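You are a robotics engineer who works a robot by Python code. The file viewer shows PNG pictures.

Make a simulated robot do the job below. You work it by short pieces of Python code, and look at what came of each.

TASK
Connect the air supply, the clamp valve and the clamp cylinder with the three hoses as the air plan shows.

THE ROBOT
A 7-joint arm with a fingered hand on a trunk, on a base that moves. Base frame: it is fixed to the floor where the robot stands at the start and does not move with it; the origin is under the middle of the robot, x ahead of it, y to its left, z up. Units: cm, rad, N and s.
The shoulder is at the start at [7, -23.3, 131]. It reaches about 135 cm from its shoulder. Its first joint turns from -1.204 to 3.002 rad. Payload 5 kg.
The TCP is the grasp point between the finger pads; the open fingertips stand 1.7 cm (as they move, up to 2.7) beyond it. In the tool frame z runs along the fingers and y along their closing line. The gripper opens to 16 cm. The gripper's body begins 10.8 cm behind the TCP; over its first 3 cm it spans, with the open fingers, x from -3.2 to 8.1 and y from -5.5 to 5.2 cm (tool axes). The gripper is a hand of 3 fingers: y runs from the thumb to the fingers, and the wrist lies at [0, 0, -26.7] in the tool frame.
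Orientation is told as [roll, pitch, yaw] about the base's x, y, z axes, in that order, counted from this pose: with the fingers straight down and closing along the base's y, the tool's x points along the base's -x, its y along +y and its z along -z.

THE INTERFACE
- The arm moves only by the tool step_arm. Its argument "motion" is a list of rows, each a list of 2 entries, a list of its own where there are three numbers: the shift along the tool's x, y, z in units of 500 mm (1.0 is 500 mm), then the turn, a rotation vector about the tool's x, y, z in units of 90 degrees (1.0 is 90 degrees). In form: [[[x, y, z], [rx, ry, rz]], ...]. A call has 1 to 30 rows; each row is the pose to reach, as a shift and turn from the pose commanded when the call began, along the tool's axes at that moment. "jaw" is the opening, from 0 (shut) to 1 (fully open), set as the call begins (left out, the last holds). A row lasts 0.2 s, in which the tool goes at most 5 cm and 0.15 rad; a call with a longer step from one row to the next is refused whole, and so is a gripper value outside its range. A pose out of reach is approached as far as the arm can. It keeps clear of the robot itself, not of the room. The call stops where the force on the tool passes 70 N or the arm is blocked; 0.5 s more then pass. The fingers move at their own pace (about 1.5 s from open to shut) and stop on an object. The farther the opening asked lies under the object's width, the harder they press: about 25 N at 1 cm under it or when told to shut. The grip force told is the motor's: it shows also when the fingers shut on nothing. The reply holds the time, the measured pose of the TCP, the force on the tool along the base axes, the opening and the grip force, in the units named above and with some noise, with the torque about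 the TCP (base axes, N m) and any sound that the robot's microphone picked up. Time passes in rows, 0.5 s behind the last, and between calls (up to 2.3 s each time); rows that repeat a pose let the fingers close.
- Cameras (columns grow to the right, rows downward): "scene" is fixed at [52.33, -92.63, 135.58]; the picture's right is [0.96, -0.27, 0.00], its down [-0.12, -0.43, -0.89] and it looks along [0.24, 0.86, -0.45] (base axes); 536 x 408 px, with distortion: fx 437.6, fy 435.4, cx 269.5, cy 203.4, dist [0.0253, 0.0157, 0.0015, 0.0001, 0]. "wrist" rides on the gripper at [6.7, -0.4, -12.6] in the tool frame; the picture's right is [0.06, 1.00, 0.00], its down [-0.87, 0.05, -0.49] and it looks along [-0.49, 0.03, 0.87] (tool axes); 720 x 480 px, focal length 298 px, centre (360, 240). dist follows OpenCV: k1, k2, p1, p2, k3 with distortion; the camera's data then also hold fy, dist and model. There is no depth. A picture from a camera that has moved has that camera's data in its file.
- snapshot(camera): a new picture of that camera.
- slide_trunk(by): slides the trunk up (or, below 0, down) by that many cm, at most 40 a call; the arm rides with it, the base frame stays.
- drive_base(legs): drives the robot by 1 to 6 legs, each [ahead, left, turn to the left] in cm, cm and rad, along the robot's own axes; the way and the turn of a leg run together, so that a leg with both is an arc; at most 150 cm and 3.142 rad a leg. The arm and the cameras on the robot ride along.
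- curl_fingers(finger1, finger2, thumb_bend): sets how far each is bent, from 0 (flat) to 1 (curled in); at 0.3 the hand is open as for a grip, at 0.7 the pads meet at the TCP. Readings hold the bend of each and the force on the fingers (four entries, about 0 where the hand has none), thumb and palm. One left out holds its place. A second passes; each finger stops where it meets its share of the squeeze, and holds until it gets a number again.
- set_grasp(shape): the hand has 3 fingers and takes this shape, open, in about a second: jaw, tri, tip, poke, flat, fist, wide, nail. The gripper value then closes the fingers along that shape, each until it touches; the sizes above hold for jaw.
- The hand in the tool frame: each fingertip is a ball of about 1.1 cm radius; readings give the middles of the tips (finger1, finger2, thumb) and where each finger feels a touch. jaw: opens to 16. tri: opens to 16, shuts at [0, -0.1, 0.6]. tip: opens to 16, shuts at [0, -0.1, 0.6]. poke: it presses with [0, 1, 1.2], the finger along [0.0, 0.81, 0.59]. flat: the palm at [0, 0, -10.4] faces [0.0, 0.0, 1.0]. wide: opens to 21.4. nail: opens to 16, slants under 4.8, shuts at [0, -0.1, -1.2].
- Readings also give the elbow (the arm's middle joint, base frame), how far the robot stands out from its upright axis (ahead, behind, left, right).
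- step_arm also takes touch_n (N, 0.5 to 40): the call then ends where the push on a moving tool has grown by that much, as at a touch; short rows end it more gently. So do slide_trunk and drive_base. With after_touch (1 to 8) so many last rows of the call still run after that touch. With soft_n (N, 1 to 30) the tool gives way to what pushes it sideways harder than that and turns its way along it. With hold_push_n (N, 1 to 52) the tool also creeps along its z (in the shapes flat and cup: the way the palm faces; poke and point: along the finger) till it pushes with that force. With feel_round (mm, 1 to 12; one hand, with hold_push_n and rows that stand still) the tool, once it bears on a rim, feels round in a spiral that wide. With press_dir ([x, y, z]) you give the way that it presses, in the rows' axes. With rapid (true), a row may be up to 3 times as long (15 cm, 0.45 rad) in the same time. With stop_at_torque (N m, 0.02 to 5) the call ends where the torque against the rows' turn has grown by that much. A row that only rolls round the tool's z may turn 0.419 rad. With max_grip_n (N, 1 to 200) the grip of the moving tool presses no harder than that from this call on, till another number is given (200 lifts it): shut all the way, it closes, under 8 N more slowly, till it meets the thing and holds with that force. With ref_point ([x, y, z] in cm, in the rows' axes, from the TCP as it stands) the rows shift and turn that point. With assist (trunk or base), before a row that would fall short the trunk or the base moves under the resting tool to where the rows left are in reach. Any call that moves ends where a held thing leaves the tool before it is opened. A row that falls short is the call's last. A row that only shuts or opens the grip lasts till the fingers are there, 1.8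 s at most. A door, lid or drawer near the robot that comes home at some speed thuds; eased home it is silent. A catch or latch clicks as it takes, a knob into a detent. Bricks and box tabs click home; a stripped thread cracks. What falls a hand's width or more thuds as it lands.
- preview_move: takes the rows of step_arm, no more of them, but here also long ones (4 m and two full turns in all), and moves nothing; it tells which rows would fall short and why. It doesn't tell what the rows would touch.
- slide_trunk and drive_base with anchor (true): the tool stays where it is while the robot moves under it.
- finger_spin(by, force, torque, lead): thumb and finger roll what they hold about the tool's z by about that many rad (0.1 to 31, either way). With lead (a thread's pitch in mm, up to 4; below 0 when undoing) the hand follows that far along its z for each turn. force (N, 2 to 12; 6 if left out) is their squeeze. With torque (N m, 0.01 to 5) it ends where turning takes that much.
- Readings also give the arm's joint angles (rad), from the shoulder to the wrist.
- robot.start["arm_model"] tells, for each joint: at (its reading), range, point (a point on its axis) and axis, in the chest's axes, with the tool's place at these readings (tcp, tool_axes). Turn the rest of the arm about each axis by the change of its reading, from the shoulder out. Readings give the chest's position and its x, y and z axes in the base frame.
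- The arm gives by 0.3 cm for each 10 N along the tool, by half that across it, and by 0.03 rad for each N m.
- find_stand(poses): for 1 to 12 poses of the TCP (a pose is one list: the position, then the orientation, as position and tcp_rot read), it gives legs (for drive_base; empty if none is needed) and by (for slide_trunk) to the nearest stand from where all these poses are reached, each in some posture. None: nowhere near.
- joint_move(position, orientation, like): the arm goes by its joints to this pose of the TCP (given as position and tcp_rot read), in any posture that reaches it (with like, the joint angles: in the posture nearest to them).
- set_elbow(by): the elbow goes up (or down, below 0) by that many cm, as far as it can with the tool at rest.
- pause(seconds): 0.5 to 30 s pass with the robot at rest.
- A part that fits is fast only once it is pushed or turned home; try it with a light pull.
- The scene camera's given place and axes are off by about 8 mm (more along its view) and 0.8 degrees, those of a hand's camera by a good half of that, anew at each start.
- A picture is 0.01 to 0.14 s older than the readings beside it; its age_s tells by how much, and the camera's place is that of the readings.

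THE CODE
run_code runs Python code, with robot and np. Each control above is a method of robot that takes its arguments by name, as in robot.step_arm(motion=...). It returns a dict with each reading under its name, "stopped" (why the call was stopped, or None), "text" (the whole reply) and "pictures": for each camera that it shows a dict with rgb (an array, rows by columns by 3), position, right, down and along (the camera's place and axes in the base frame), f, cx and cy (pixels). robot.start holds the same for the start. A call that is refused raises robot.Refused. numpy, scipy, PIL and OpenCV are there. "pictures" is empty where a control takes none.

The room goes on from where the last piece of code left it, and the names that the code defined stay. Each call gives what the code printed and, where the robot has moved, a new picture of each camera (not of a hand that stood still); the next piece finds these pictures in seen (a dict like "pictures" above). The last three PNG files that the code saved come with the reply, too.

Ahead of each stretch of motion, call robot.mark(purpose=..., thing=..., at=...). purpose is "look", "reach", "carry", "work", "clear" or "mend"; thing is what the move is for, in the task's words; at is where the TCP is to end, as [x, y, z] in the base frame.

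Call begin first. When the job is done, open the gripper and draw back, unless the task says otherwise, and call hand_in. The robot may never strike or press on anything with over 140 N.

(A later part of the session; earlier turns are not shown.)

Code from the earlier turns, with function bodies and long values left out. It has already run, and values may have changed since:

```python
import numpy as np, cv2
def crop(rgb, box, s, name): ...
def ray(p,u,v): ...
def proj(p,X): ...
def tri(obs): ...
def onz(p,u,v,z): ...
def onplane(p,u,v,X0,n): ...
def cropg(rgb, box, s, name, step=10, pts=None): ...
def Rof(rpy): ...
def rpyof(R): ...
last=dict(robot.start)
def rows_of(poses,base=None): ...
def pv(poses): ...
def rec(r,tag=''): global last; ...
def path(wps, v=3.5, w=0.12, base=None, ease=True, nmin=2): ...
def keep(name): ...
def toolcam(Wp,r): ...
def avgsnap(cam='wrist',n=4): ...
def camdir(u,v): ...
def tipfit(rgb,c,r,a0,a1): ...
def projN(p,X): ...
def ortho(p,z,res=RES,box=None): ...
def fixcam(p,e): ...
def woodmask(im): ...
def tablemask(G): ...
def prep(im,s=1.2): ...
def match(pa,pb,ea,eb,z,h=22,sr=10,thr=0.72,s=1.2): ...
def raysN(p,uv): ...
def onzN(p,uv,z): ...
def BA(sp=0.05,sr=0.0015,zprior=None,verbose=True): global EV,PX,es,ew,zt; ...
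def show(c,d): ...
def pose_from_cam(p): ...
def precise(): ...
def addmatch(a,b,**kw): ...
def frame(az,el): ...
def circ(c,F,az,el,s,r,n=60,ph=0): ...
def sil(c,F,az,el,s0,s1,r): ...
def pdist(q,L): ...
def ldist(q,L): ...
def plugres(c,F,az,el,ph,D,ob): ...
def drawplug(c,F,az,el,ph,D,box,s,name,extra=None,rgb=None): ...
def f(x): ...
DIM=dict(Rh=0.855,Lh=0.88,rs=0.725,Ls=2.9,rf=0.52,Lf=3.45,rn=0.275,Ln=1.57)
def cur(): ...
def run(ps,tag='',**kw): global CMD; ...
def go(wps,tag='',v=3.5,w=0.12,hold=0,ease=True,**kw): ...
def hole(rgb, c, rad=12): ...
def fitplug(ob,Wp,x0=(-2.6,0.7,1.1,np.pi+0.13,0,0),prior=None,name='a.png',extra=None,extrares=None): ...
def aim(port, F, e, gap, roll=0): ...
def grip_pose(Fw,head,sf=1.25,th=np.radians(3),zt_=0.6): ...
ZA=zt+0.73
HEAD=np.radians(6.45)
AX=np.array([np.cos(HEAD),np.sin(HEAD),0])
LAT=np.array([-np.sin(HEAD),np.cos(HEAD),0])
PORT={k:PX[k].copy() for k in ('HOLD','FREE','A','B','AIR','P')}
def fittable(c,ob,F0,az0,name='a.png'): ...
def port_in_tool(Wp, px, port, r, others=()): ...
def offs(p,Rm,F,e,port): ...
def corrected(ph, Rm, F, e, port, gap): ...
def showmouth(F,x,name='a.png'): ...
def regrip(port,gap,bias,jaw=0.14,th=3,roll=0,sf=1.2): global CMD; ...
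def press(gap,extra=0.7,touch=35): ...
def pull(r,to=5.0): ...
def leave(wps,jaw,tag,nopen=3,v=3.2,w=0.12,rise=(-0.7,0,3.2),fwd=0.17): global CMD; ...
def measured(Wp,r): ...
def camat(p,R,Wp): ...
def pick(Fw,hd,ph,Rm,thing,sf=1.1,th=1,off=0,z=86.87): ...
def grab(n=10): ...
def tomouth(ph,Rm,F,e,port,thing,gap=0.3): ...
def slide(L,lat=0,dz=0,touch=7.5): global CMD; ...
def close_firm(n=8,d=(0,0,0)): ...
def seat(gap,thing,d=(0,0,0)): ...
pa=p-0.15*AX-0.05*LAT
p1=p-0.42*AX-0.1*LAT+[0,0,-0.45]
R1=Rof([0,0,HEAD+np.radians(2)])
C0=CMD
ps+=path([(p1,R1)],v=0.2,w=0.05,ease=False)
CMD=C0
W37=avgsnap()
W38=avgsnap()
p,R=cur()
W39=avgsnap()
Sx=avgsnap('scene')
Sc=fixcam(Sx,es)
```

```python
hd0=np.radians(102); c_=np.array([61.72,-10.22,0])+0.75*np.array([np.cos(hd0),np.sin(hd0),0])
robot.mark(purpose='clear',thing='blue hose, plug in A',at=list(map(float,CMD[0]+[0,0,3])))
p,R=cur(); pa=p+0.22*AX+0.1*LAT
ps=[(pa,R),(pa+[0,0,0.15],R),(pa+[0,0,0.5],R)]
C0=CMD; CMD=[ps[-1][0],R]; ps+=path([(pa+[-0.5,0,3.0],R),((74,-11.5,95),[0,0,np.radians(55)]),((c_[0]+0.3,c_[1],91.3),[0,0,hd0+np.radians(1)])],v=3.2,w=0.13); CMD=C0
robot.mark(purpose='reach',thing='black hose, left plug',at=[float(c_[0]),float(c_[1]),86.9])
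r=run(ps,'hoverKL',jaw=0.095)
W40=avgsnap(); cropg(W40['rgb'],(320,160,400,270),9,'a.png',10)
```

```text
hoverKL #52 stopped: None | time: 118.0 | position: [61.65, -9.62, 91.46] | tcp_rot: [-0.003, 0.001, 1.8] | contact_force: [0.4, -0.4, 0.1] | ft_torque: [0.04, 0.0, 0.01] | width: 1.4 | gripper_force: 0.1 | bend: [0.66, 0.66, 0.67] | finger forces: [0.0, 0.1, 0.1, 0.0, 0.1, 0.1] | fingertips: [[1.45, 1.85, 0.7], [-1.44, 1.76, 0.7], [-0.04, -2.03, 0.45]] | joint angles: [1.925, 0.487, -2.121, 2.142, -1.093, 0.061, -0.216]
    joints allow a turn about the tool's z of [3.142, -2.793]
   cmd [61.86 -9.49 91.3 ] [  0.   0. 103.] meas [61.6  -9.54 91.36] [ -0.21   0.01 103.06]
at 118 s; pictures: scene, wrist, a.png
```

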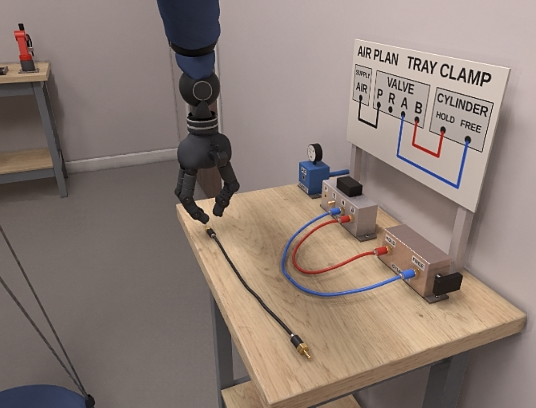

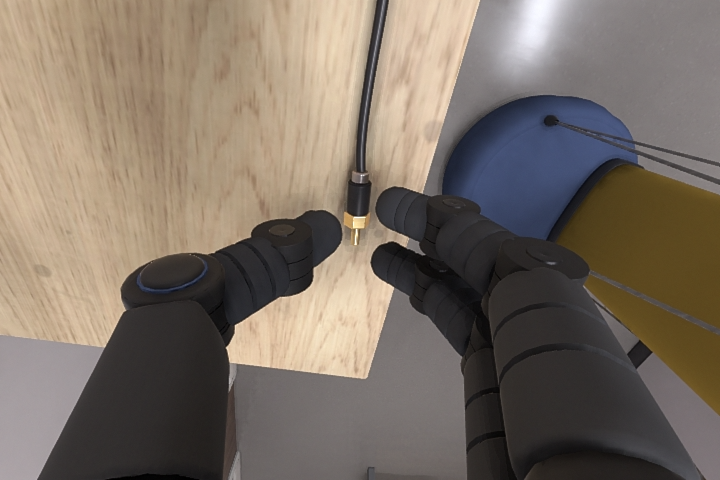

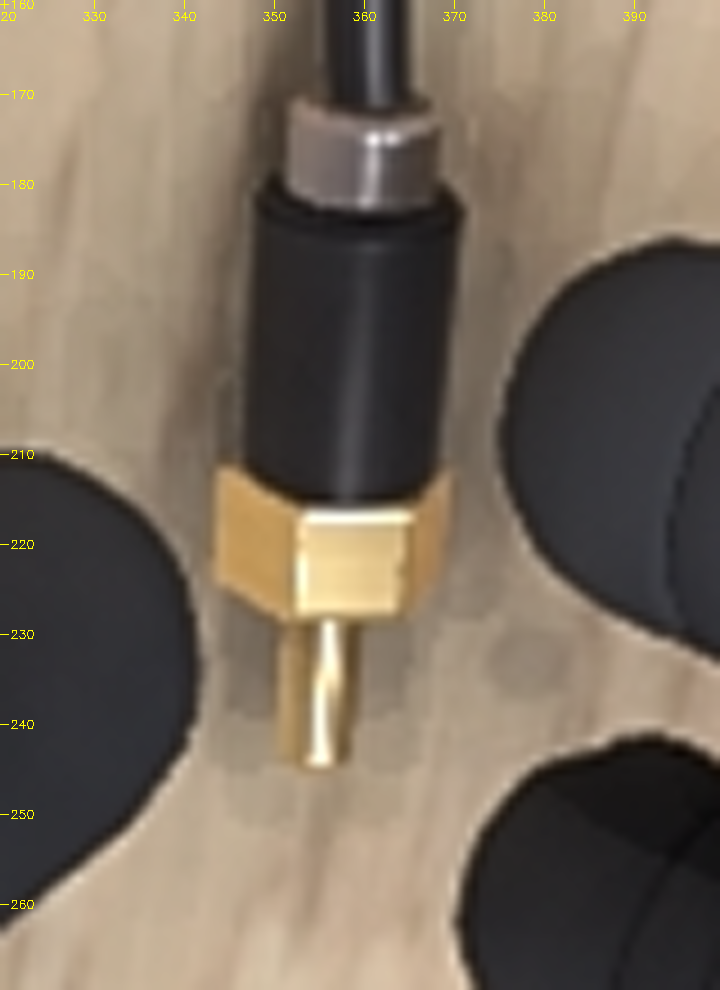

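```python
def fittable2(c,ob):
    tp=onz(c,*ob['c_tip'][0],ZA+0.27); fr=onz(c,*ob['c_fr'][0],ZA+0.5); d=tp-fr; az=np.arctan2(d[1],d[0])
    return fittable(c,ob,tp-DIM['Ln']*d/np.linalg.norm(d),az)
def pick(Fw,hd,ph,Rm,thing,sf=1.1,th=1,off=0,z=86.87,db=(0.15,0,0),**kw):
    pg,Rg=grip_pose(Fw,hd,sf=sf,th=np.radians(th)); pg[2]=z; pg=pg+off*(Rg@[0,1,0])
    b=CMD[0]-ph; b[2]=0; G=pg+b+np.array(db); print('grip at',pg,np.degrees(rpyof(Rg)),'bias',b)
    robot.mark(purpose='reach',thing=thing,at=list(map(float,G)))
    ps=path([((G[0],G[1],z+2.6),Rg)],v=0.8,w=0.05,ease=False)+[(G+[0,0,dz],Rg) for dz in (1.7,0.9,0.35,0.1,0)]
    return run(ps,'down',**kw)
ph,Rm=measured(W40,last)
ob=dict(hr=[(352.7,216),(365.5,216),(343.7,211.3)],hf=[(352.2,228.2),(364.3,228),(343.3,223.3)],sl=[(347.6,186),(346.3,208),(370.8,186),(368.7,208)],ni=[(350.8,231),(350.4,242),(359.4,231),(358.6,242)],c_tip=[(354.7,245.3)],c_sr=[(359,186)],c_ff=[(360,182.8)],c_fr=[(360,174)])
Fw,hd=fittable2(camat(ph,Rm,W40),ob)
r=pick(Fw,hd,ph,Rm,'black hose, left plug',z=86.87,jaw=0.2)
W41=avgsnap(); cropg(W41['rgb'],(290,180,440,320),7,'b.png',10)
```

```text
face [61.27 -7.74 85.74] heading 101.88911532320549 el 0.2823651816147523 cost 10.100755006056763
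grip at [ 61.8  -10.26  86.87] [  0.     0.   102.89] bias [0.27 0.05 0.  ]
down #53 stopped: None | time: 119.9 | position: [61.81, -10.07, 86.93] | tcp_rot: [-0.003, 0.001, 1.8] | contact_force: [-0.1, -1.4, 2.7] | ft_torque: [-0.02, -0.01, 0.02] | width: 3.13 | gripper_force: 0.2 | bend: [0.62, 0.62, 0.62] | finger forces: [0.3, 1.1, 0.0, 0.1, 1.3, 0.0] | fingertips: [[1.5, 2.59, 0.62], [-1.47, 2.6, 0.6], [-0.05, -2.82, 0.52]] | joint angles: [1.866, 0.485, -2.159, 2.112, -1.059, -0.003, -0.25]
    touch [None, [-1.51, 2.5, 1.84], [0.04, -3.18, 1.94]]
    joints allow a turn about the tool's z of [3.316, -2.793]
   cmd [ 62.22 -10.21  86.87] [  0.     0.   102.89] meas [ 61.74 -10.14  86.88] [ -0.17  -0.01 103.06]
at 120 s; pictures: scene, wrist, a.png, b.png
```

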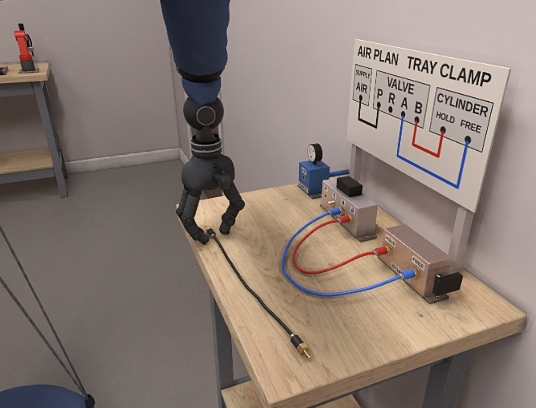

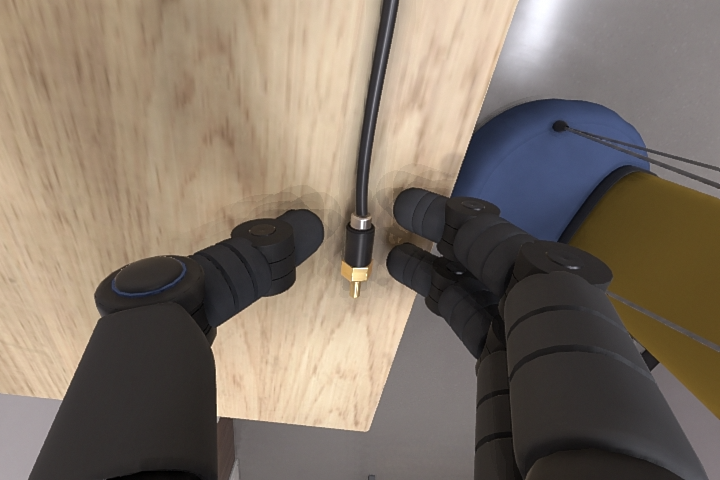

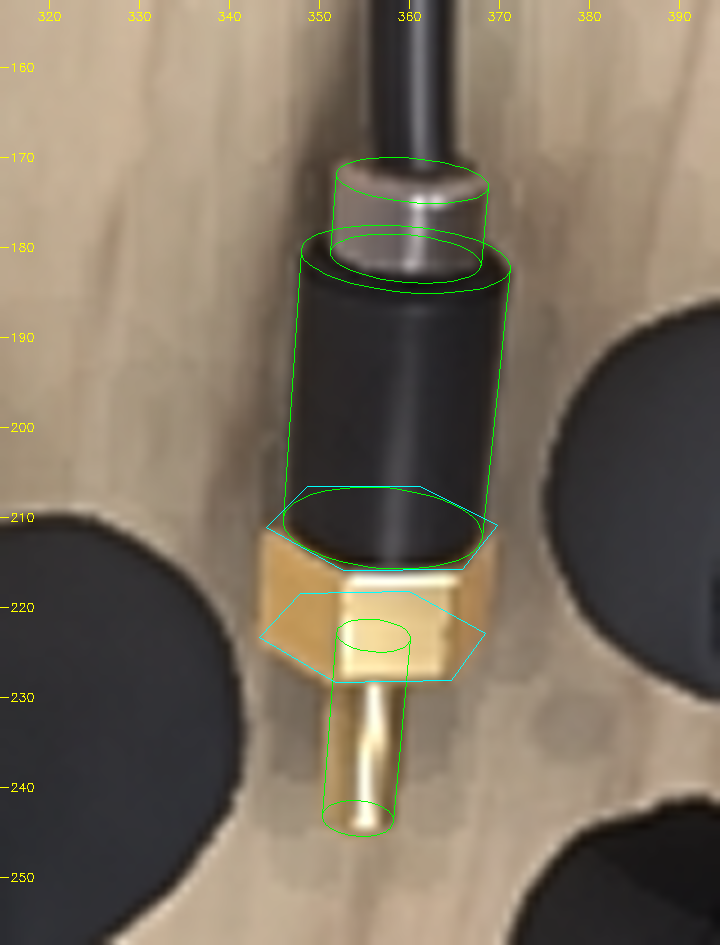

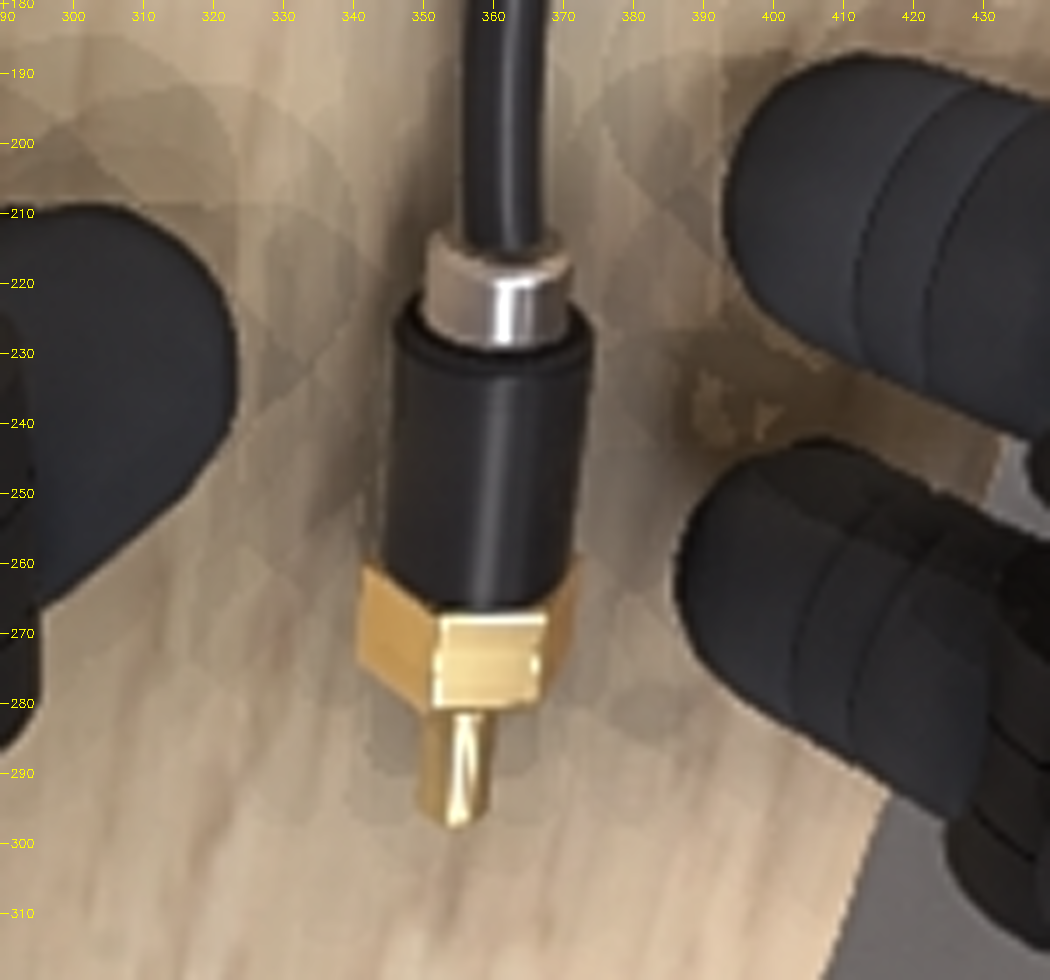

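```python
r=grab()
if r['gripper_force']>3:
    Fn=np.array([-2.55,-0.1,1.1]); en=np.array([-1.,0,0])
    pt,Rt=aim(PORT['AIR'],Fn,en,2.0); pt=pt+[0.3,-0.1,0.1]
    robot.mark(purpose='carry',thing='black hose, left plug to AIR',at=list(map(float,pt)))
    p,R=cur()
    r=go([(p+[0,0.3,1.5],R),((65.5,0.5,90.3),[0,0,np.radians(65)]),((73.5,4.2,90.6),[0,0,np.radians(28)]),(pt,Rt)],'preAIR',v=2.0,w=0.11)
W42=avgsnap(); cropg(W42['rgb'],(315,195,400,340),7,'b.png',10)
```

```text
close #54 stopped: None | time: 122.3 | position: [61.83, -10.07, 86.97] | tcp_rot: [-0.001, -0.001, 1.8] | contact_force: [0.2, 0.1, 2.6] | ft_torque: [0.0, 0.01, 0.0] | width: 0.42 | gripper_force: 4.9 | bend: [0.69, 0.68, 0.69] | finger forces: [1.5, 3.9, 0.1, 0.0, 8.3, 0.0] | fingertips: [[1.54, 1.19, 0.64], [-1.47, 1.48, 0.7], [-0.09, -1.32, 0.53]] | joint angles: [1.866, 0.487, -2.159, 2.112, -1.059, -0.002, -0.25]
    mean force [0.72, 0.16, 3.07]
    touch [[0.95, 0.61, 0.97], [-1.43, 0.68, 0.93], [-0.07, -0.64, 0.88]]
    joints allow a turn about the tool's z of [3.316, -2.793]
   cmd [ 62.22 -10.21  86.87] [  0.     0.   102.89] meas [ 61.76 -10.14  86.93] [ -0.09  -0.08 103.07]
preAIR #55 stopped: None | time: 126.8 | position: [82.32, 5.45, 90.59] | tcp_rot: [0.0, 0.003, 0.116] | contact_force: [-0.7, -0.2, 0.2] | ft_torque: [-0.01, 0.04, 0.04] | width: 0.5 | gripper_force: 4.4 | bend: [0.69, 0.68, 0.69] | finger forces: [0.7, 2.9, 0.1, 0.1, 5.8, 0.0] | fingertips: [[1.46, 1.25, 0.61], [-1.47, 1.48, 0.7], [-0.09, -1.32, 0.53]] | joint angles: [1.744, 0.192, -1.944, 1.471, -1.248, 0.199, 1.166]
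    touch [[0.9, 0.61, 1.04], [-1.38, 0.68, 0.98], [-0.04, -0.61, 0.92]]
    joints allow a turn about the tool's z of [1.92, -4.363]
   cmd [82.78  5.33 90.73] [0.   0.   6.45] meas [82.28  5.42 90.51] [0.02 0.13 6.6 ]
at 127 s; pictures: scene, wrist, b.png
```

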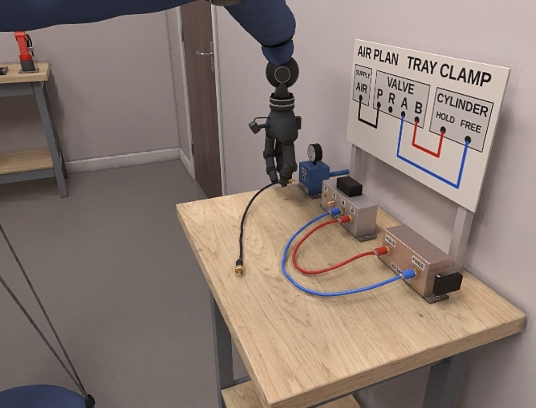

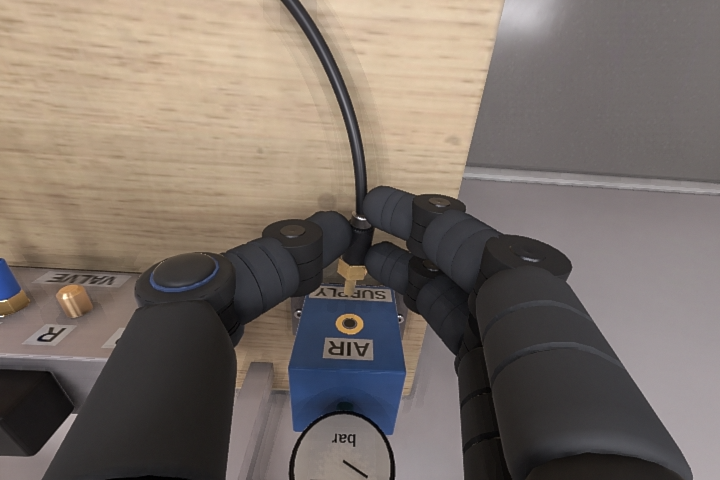

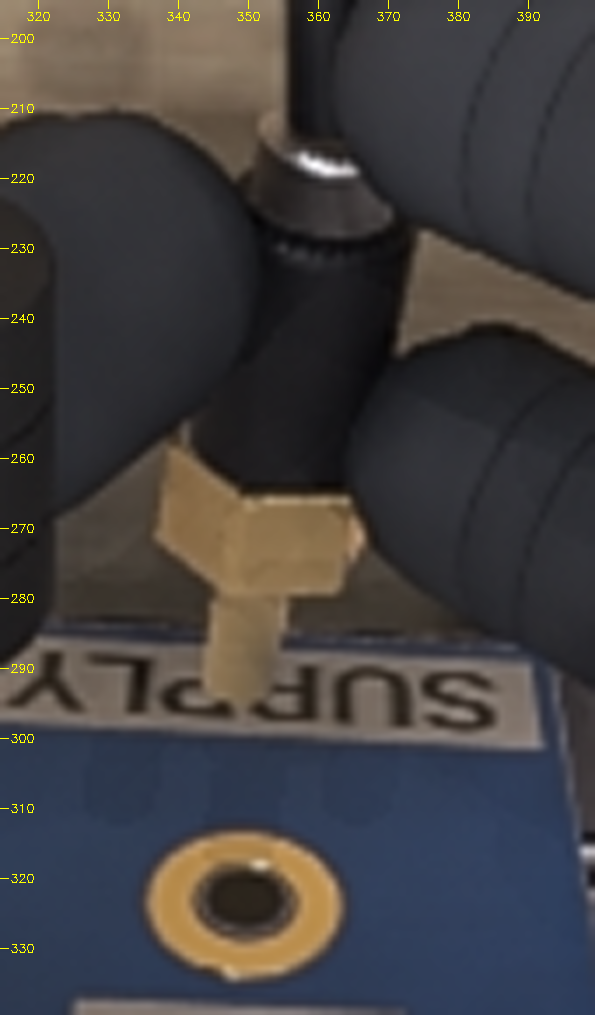

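```python
ob=dict(hr=[(349,265.6),(338.7,257.7)],hf=[(347,279.3),(336.5,271),(362.7,279.2)],sl=[(374.2,229),(371.3,242),(341.8,255)],ni=[(344.7,281),(343.5,290),(355.5,281.5),(353.8,291)],c_tip=[(348.3,295.5)],c_ff=[(360,228.3)],c_fr=[(361,218.3)],c_sr=[(359,231)],fe=[(351.3,215)])
F,e,x=fitplug(ob,W42,x0=(-2.5,-0.2,1.1,np.pi+0.1,0,0),prior=(1.14,0.08,0.05))
hS=hole(W42['rgb'],(349.5,323),9); print(hS)
ph,Rm=port_in_tool(W42,hS,PORT['AIR'],last); d=offs(ph,Rm,F,e,PORT['AIR'])
assert abs(d@LAT)<0.7 and abs(d[2])<0.4 and 1.5<d@AX<2.8
r=tomouth(ph,Rm,F,e,PORT['AIR'],'black hose, left plug into AIR')
W43=showmouth(F,x)
```

```text
face [-2.54 -0.18  1.13] tip [-4.1  -0.33  1.14] yaw 5.4 el(down+) 0.3 sd [0.04 0.01 0.06] [0.27 0.62] cost 6.1
(np.float64(349.4597415506958), np.float64(323.4774566884408))
hand [82.25  5.44 90.52] meas [82.27  5.46 90.54] [0.03 0.02 6.59] bias [ 0.53 -0.11  0.21]
axial 2.24 lat 0.19 z 0.15 | plug heading err -5.2 deg, elev -0.4 deg
mouth #56 stopped: None | time: 128.0 | position: [84.22, 5.47, 90.76] | tcp_rot: [0.002, -0.005, 0.207] | contact_force: [-0.4, -0.2, -0.3] | ft_torque: [0.02, 0.03, 0.03] | width: 0.5 | gripper_force: 4.8 | bend: [0.69, 0.68, 0.69] | finger forces: [0.8, 2.8, 0.1, 0.1, 5.8, 0.1] | fingertips: [[1.46, 1.25, 0.61], [-1.47, 1.48, 0.7], [-0.09, -1.32, 0.53]] | joint angles: [1.765, 0.171, -1.979, 1.424, -1.223, 0.234, 1.051]
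    touch [[0.81, 0.63, 0.98], [-1.37, 0.72, 0.96], [-0.08, -0.6, 0.91]]
    joints allow a turn about the tool's z of [1.92, -4.363]
   cmd [84.72  5.36 90.85] [-0.02 -0.35 11.67] meas [84.14  5.41 90.75] [ 0.07 -0.29 11.84]
tip px 348.1813485787722 292.79693262873144 [[347.8, 294.8], [347.5, 296.8], [347.1, 298.8]]
at 128 s; pictures: scene, wrist, a.png, b.png
```

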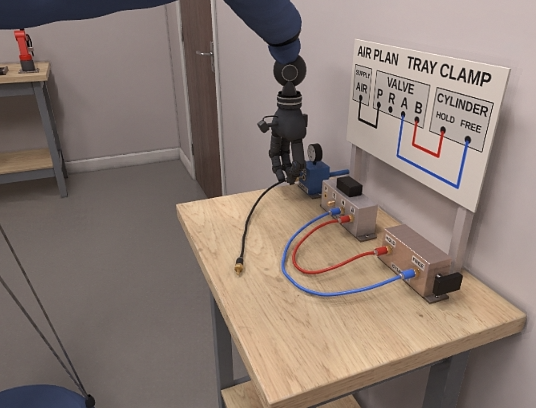

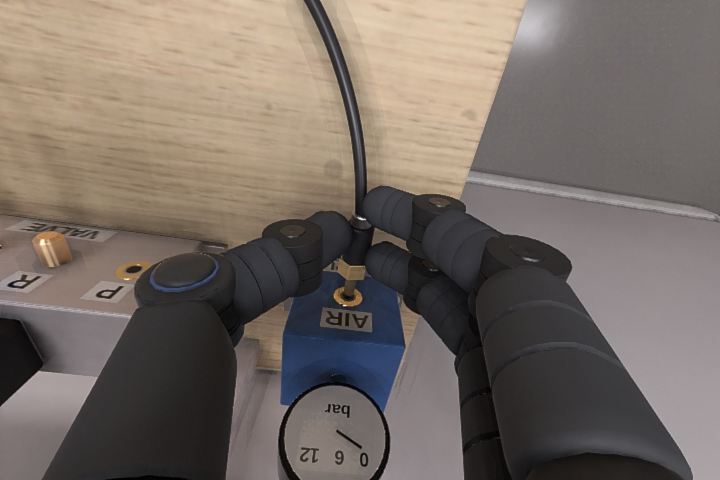

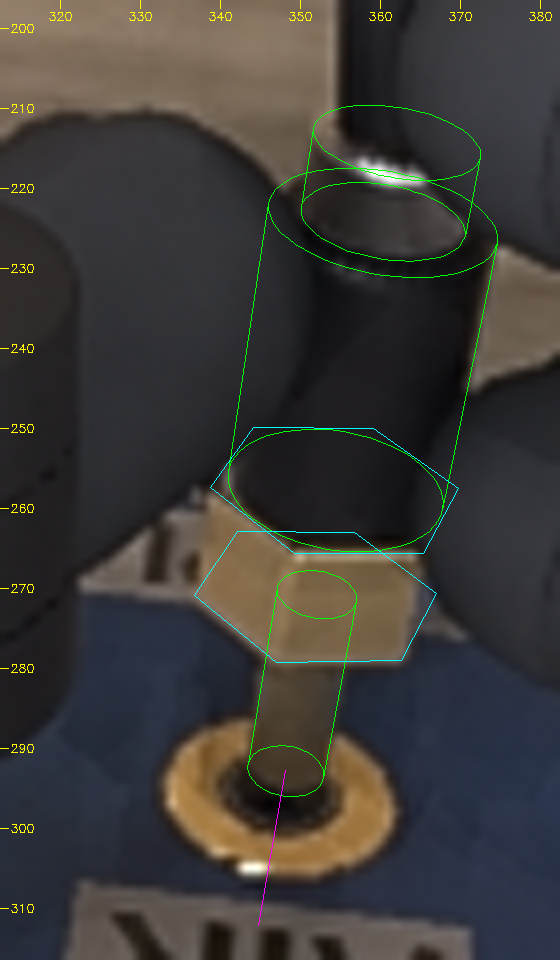

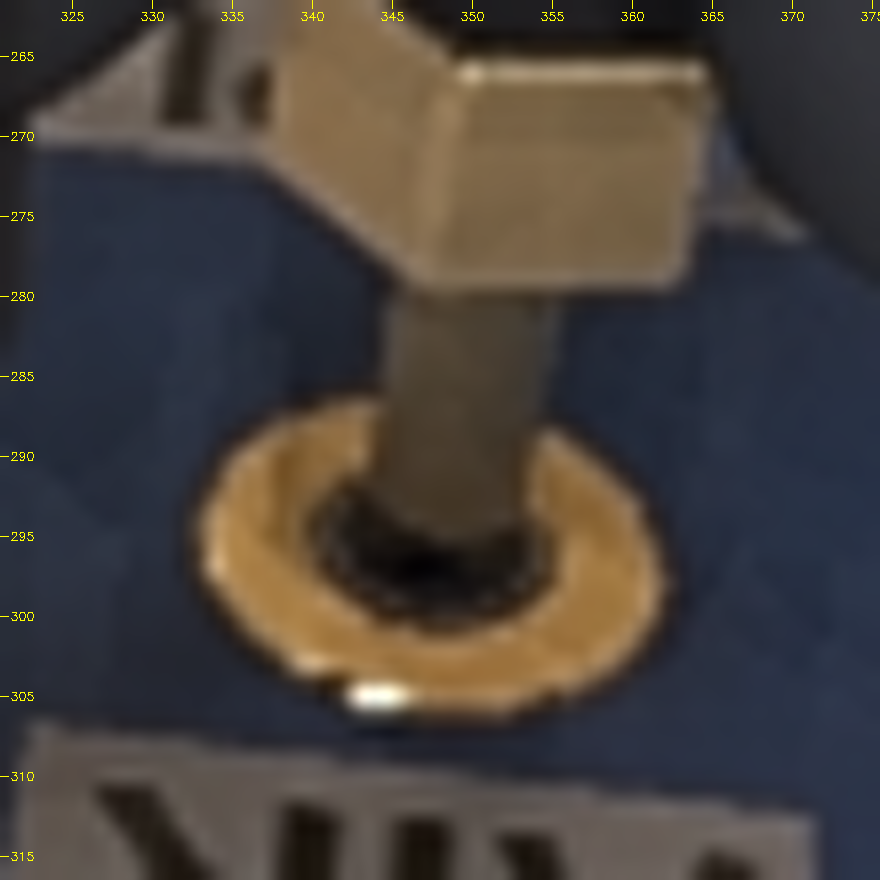

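```python
r,pm,R=slide(1.42,lat=-0.02,dz=-0.05)
W44=showmouth(F,x)
```

```text
insert #57 stopped: None | time: 129.9 | position: [85.41, 5.56, 90.76] | tcp_rot: [0.002, -0.003, 0.208] | contact_force: [-6.8, -0.3, -0.7] | ft_torque: [0.0, 0.05, 0.04] | width: 0.51 | gripper_force: 4.8 | bend: [0.69, 0.68, 0.69] | finger forces: [1.6, 3.3, 0.0, 0.0, 5.4, 0.0] | fingertips: [[1.46, 1.25, 0.61], [-1.47, 1.48, 0.7], [-0.09, -1.32, 0.53]] | joint angles: [1.761, 0.155, -1.984, 1.377, -1.227, 0.248, 1.019]
    touch [[0.88, 0.63, 1.04], [-1.46, 0.7, 0.95], [-0.15, -0.64, 0.93]]
    joints allow a turn about the tool's z of [2.094, -4.363]
   cmd [86.13  5.5  90.8 ] [-0.02 -0.35 11.67] meas [85.45  5.53 90.73] [ 0.03 -0.18 11.9 ]
tip px 348.1813485787722 292.79693262873144 [[347.8, 294.8], [347.5, 296.8], [347.1, 298.8]]
at 130 s; pictures: scene, wrist, a.png, b.png
```

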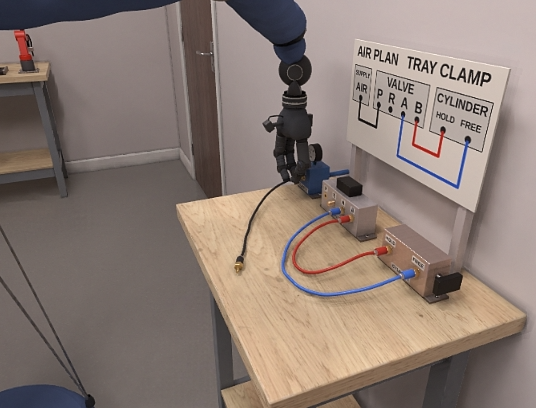

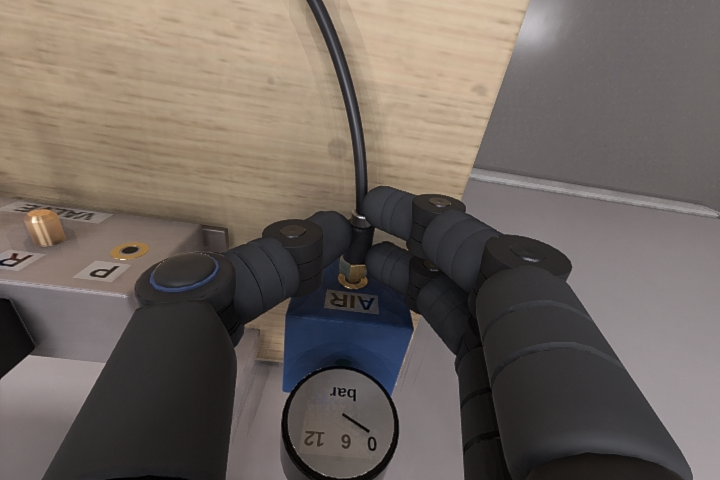

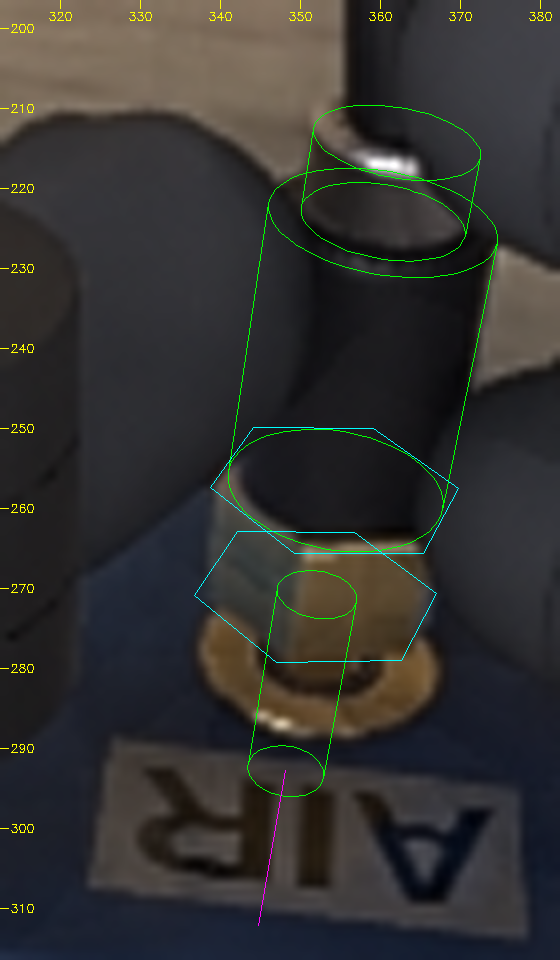

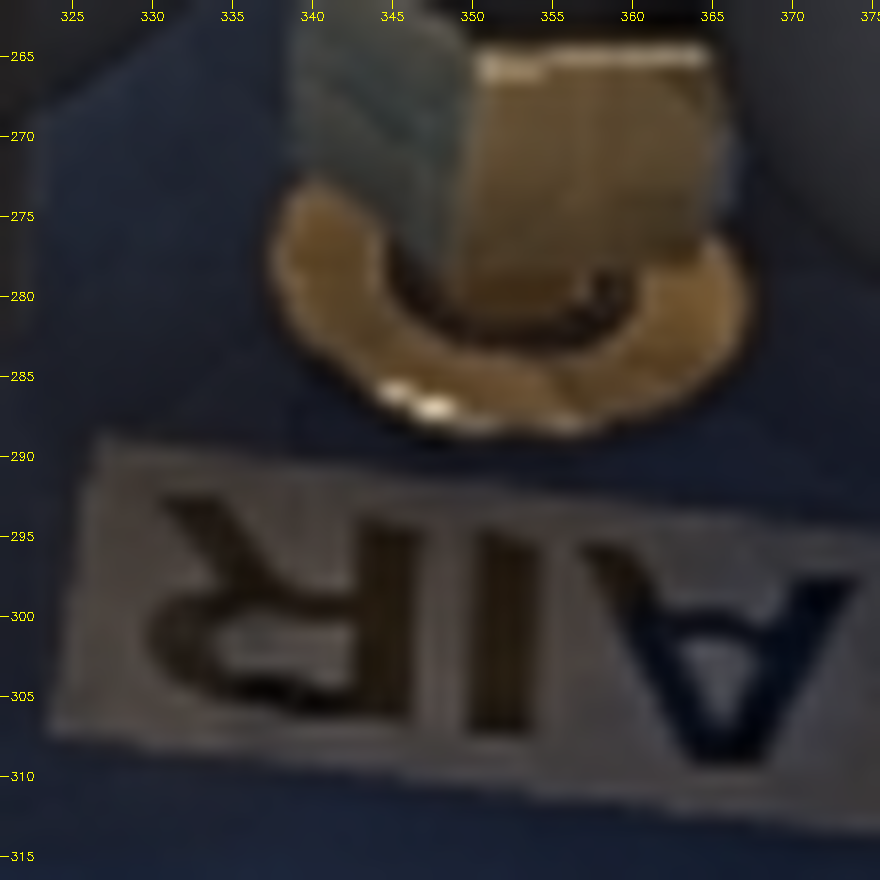

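```python
r=regrip(PORT['AIR'],0.58,np.array([0.42,-0.05,0.1]),jaw=0.125)
W45=avgsnap(); cropg(W45['rgb'],(290,180,440,320),7,'b.png',10)
```

```text
regrip #58 stopped: None | time: 131.2 | position: [85.55, 5.62, 90.02] | tcp_rot: [-0.001, -0.001, 0.168] | contact_force: [-0.1, -0.1, 0.1] | ft_torque: [0.0, 0.05, -0.03] | width: 2.05 | gripper_force: 0.1 | bend: [0.65, 0.65, 0.65] | finger forces: [0.1, 0.0, 0.0, 0.0, 0.1, 0.0] | fingertips: [[1.48, 2.1, 0.62], [-1.51, 2.12, 0.67], [0.02, -2.17, 0.54]] | joint angles: [1.749, 0.155, -1.979, 1.375, -1.232, 0.239, 1.058]
    joints allow a turn about the tool's z of [1.92, -4.363]
   cmd [85.83  5.61 90.18] [0.   0.   9.45] meas [85.43  5.65 89.99] [-0.11 -0.02  9.65]
at 131 s; pictures: scene, wrist, b.png
```

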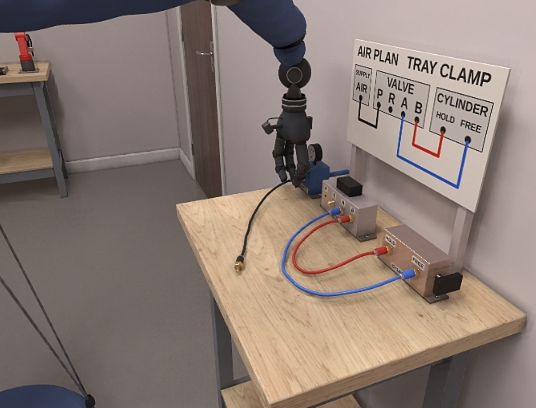

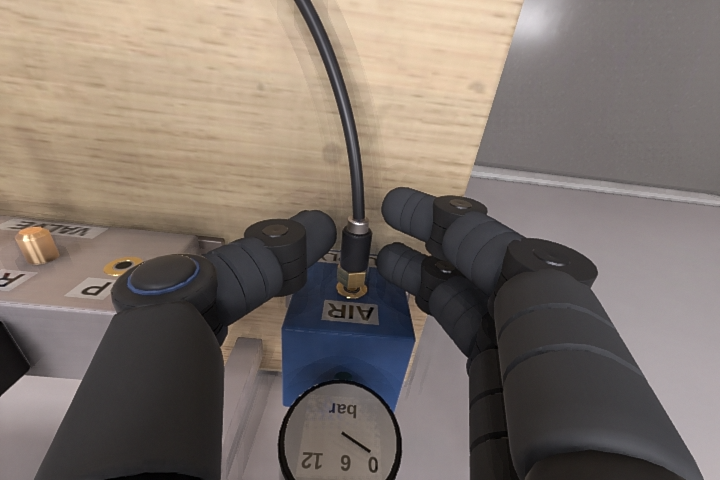

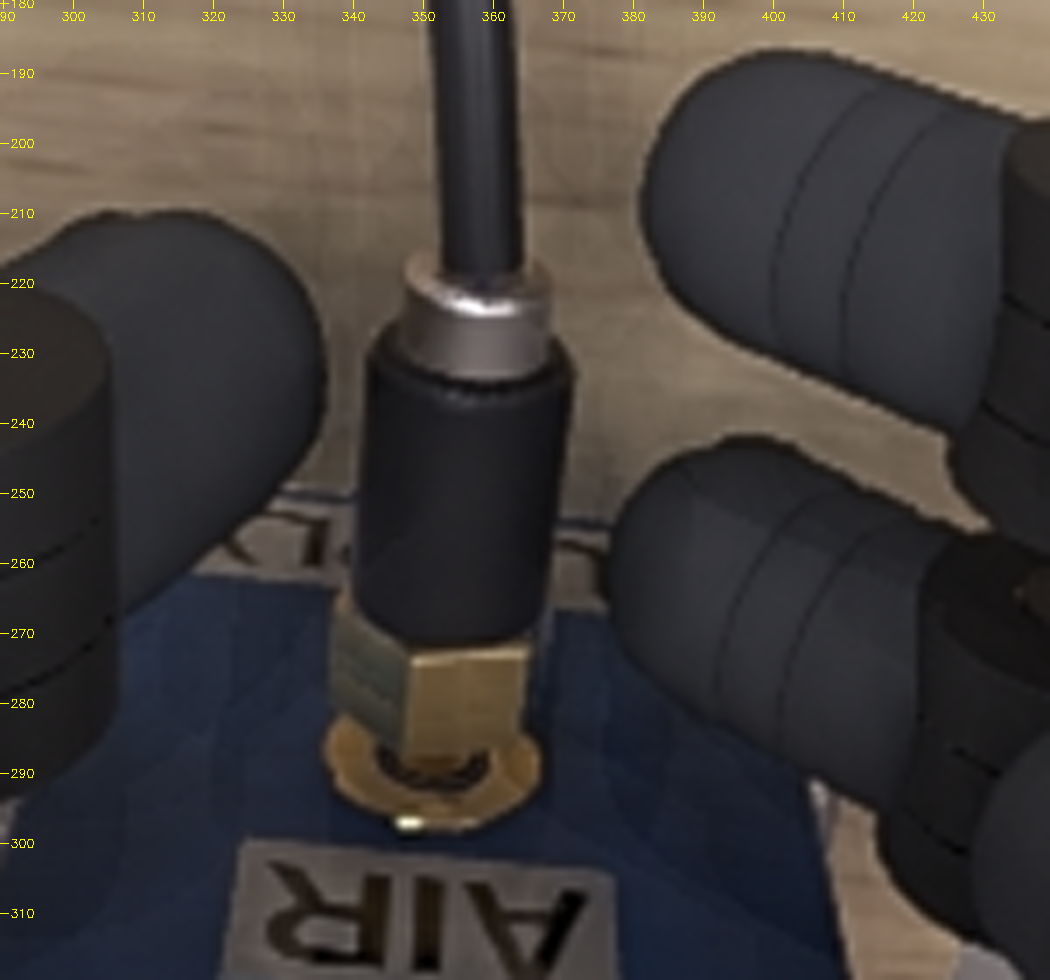

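```python
def pull(r,to=5.0,k=0.041):
    p,R=cur(); f=-np.array(r['contact_force'])@AX; b=(f+to)*k
    return run([(p-a*AX,R) for a in (0.4*b,0.8*b,b,b,b)],'pull')
r=seat(0.66,'black hose, light pull at AIR',-0.12*AX)
W46=avgsnap(); cropg(W46['rgb'],(290,180,440,320),7,'b.png',10)
Sx=avgsnap('scene'); Sc=fixcam(Sx,es); cropg(Sx['rgb'],(215,220,285,290),13,'c.png',5)
```

```text
close #59 stopped: None | time: 132.9 | position: [85.29, 5.55, 90.07] | tcp_rot: [0.001, 0.0, 0.168] | contact_force: [-1.2, 0.8, 1.0] | ft_torque: [0.06, 0.02, -0.01] | width: 0.76 | gripper_force: 17.4 | bend: [0.71, 0.69, 0.67] | finger forces: [3.5, 8.3, 0.0, 0.0, 17.6, 0.1] | fingertips: [[1.55, 0.72, 0.67], [-1.53, 1.4, 0.5], [-0.04, -1.85, 0.36]] | joint angles: [1.749, 0.155, -1.977, 1.377, -1.23, 0.239, 1.059]
    mean force [-0.38, 0.55, 0.71]
    touch [[0.84, 0.39, 0.58], [-1.46, 0.58, 0.54], [0.0, -0.76, 0.49]]
    joints allow a turn about the tool's z of [1.92, -4.363]
   cmd [85.71  5.6  90.18] [0.   0.   9.45] meas [85.3   5.57 90.07] [-0.   -0.    9.62]
wait #60 stopped: None | time: 133.4 | position: [85.29, 5.56, 90.09] | tcp_rot: [0.001, -0.001, 0.168] | contact_force: [-1.0, 1.8, 1.1] | ft_torque: [0.01, 0.02, -0.02] | width: 0.68 | gripper_force: 17.3 | bend: [0.71, 0.69, 0.67] | finger forces: [3.0, 7.8, 0.0, 0.0, 16.0, 0.0] | fingertips: [[1.55, 0.72, 0.67], [-1.51, 1.46, 0.58], [-0.04, -1.85, 0.36]] | joint angles: [1.749, 0.155, -1.977, 1.377, -1.23, 0.239, 1.059]
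    mean force [-1.32, 0.67, 0.53]
    touch [[0.76, 0.36, 0.68], [-1.41, 0.63, 0.58], [-0.05, -0.81, 0.51]]
wait #61 stopped: None | time: 133.9 | position: [85.29, 5.56, 90.09] | tcp_rot: [0.001, -0.001, 0.168] | contact_force: [-1.7, 1.0, -0.4] | ft_torque: [0.02, 0.0, -0.03] | width: 0.68 | gripper_force: 17.2 | bend: [0.71, 0.69, 0.67] | finger forces: [3.0, 7.8, 0.0, 0.1, 16.0, 0.1] | fingertips: [[1.55, 0.72, 0.67], [-1.51, 1.46, 0.58], [-0.04, -1.85, 0.36]] | joint angles: [1.749, 0.155, -1.977, 1.377, -1.23, 0.239, 1.059]
    mean force [-1.14, 0.7, 0.55]
    touch [[0.81, 0.4, 0.78], [-1.5, 0.54, 0.52], [0.02, -0.83, 0.43]]
at 134 s; pictures: scene, wrist, b.png, c.png
```

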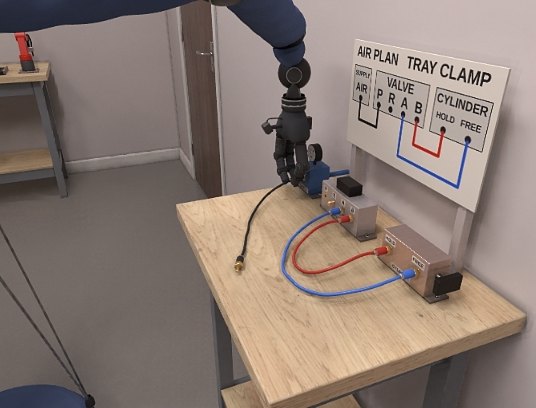

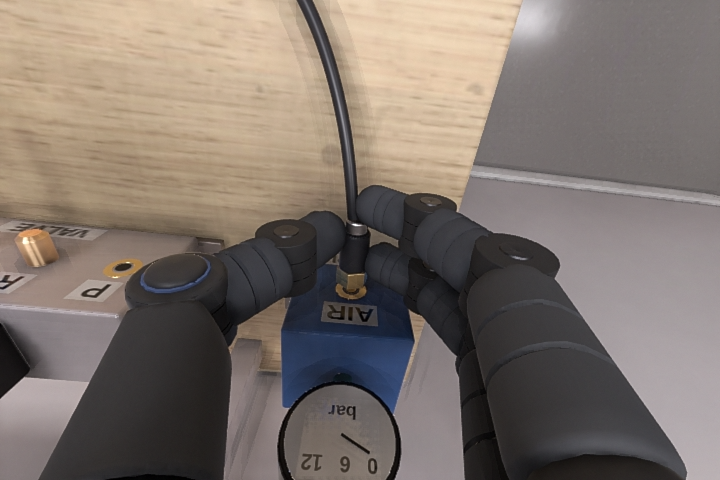

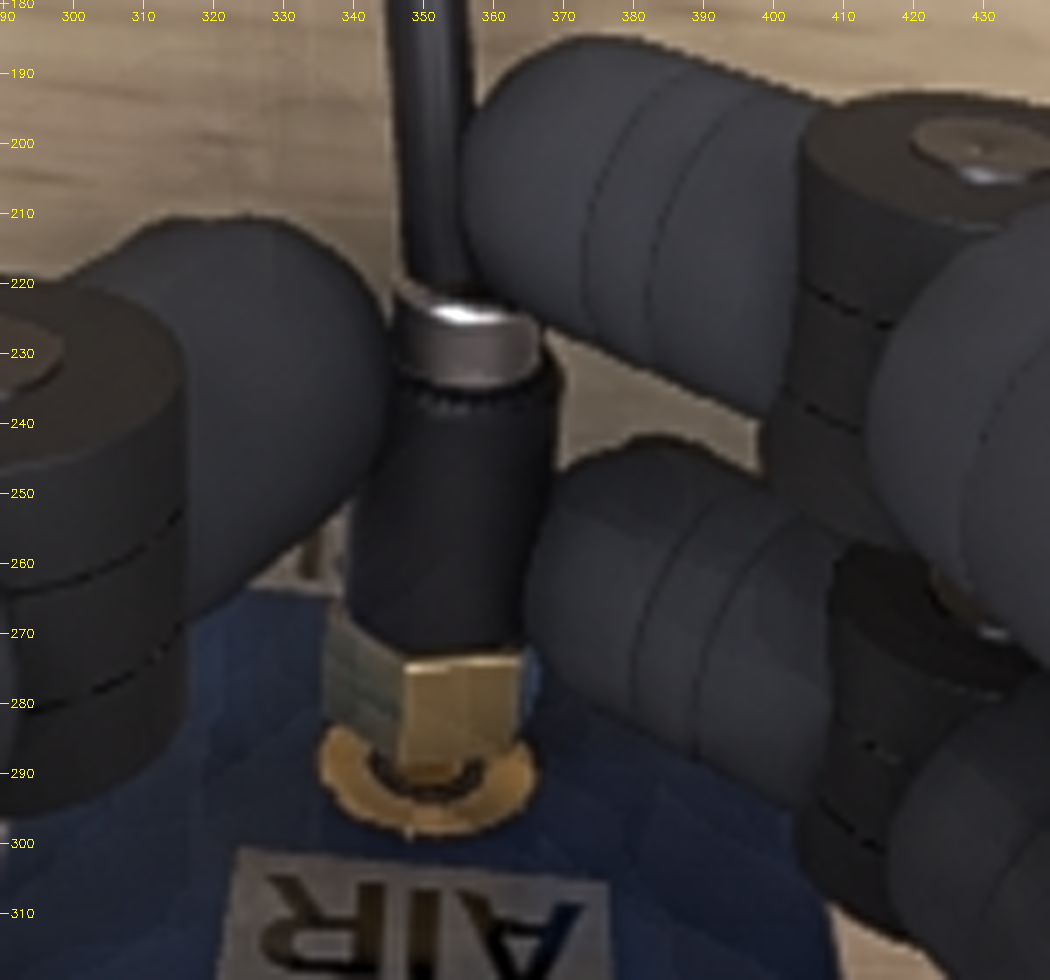

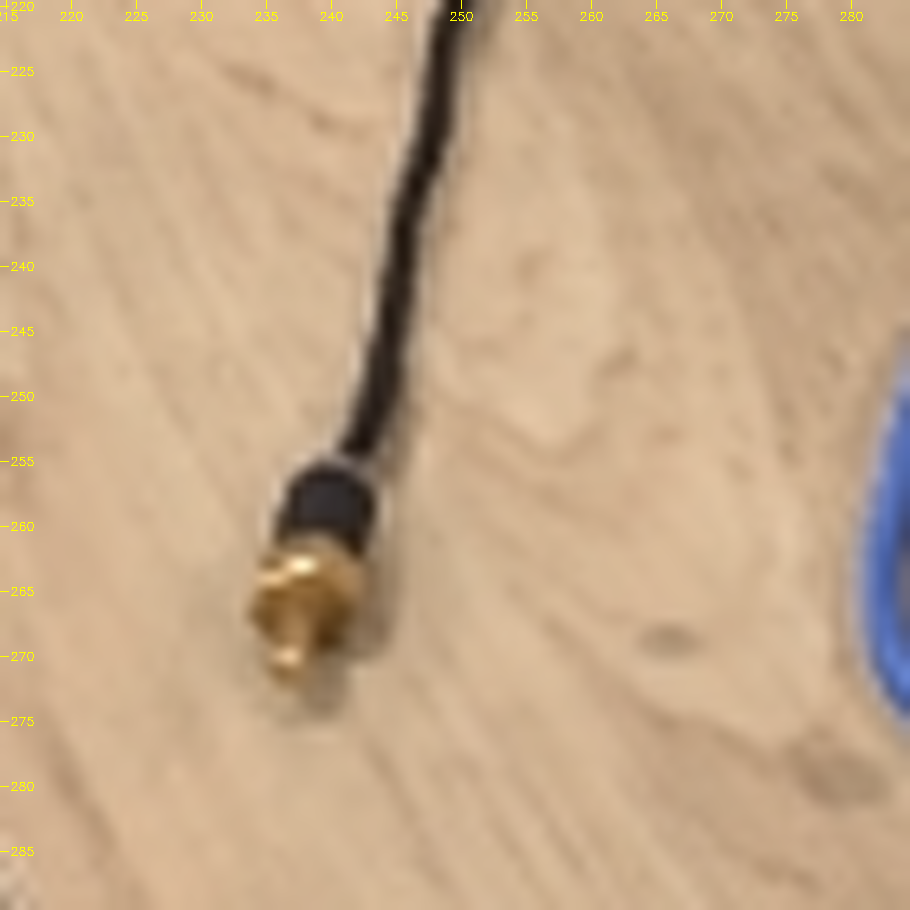

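```python
r=press(0.62)
if r.get('heard'):
    robot.mark(purpose='work',thing='black hose, light pull at AIR',at=list(map(float,CMD[0]-0.9*AX)))
    r=pull(r)
W46=avgsnap(); cropg(W46['rgb'],(290,180,440,320),7,'b.png',10)
Sx=avgsnap('scene'); Sc=fixcam(Sx,es); cropg(Sx['rgb'],(215,220,285,290),13,'c.png',5)
```

```text
press #62 stopped: None | time: 136.0 | position: [85.96, 5.86, 90.01] | tcp_rot: [-0.002, 0.007, 0.169] | contact_force: [-17.0, -2.9, 2.0] | ft_torque: [-0.02, 0.09, -0.09] | width: 0.69 | gripper_force: 24.8 | bend: [0.71, 0.69, 0.67] | finger forces: [7.3, 10.6, 0.0, 0.0, 23.7, 0.1] | fingertips: [[1.55, 0.72, 0.67], [-1.51, 1.46, 0.58], [-0.04, -1.85, 0.36]] | joint angles: [1.745, 0.14, -1.981, 1.339, -1.237, 0.255, 1.037]
    touch [[0.78, 0.42, 0.68], [-1.45, 0.6, 0.63], [-0.02, -0.78, 0.52]]
    joints allow a turn about the tool's z of [2.094, -4.363]
    heard snap
   cmd [87.02  5.75 90.18] [0.   0.   9.45] meas [85.96  5.87 90.08] [-0.12  0.38  9.65]
pull #63 stopped: None | time: 137.1 | position: [85.74, 5.75, 90.1] | tcp_rot: [0.001, -0.002, 0.17] | contact_force: [5.7, 2.4, -0.3] | ft_torque: [0.07, -0.01, 0.06] | width: 0.65 | gripper_force: 25.3 | bend: [0.71, 0.68, 0.67] | finger forces: [3.5, 10.9, 0.0, 0.0, 21.0, 0.0] | fingertips: [[1.49, 0.83, 0.63], [-1.51, 1.46, 0.58], [0.01, -1.58, 0.41]] | joint angles: [1.747, 0.152, -1.976, 1.363, -1.234, 0.241, 1.049]
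    mean force [4.67, 2.01, 0.25]
    touch [[0.73, 0.48, 0.69], [-1.58, 0.59, 0.65], [0.02, -0.78, 0.52]]
    joints allow a turn about the tool's z of [1.92, -4.363]
   cmd [86.11  5.64 90.18] [0.   0.   9.45] meas [85.8   5.79 90.11] [ 0.04 -0.12  9.67]
at 137 s; pictures: scene, wrist, b.png, c.png
```

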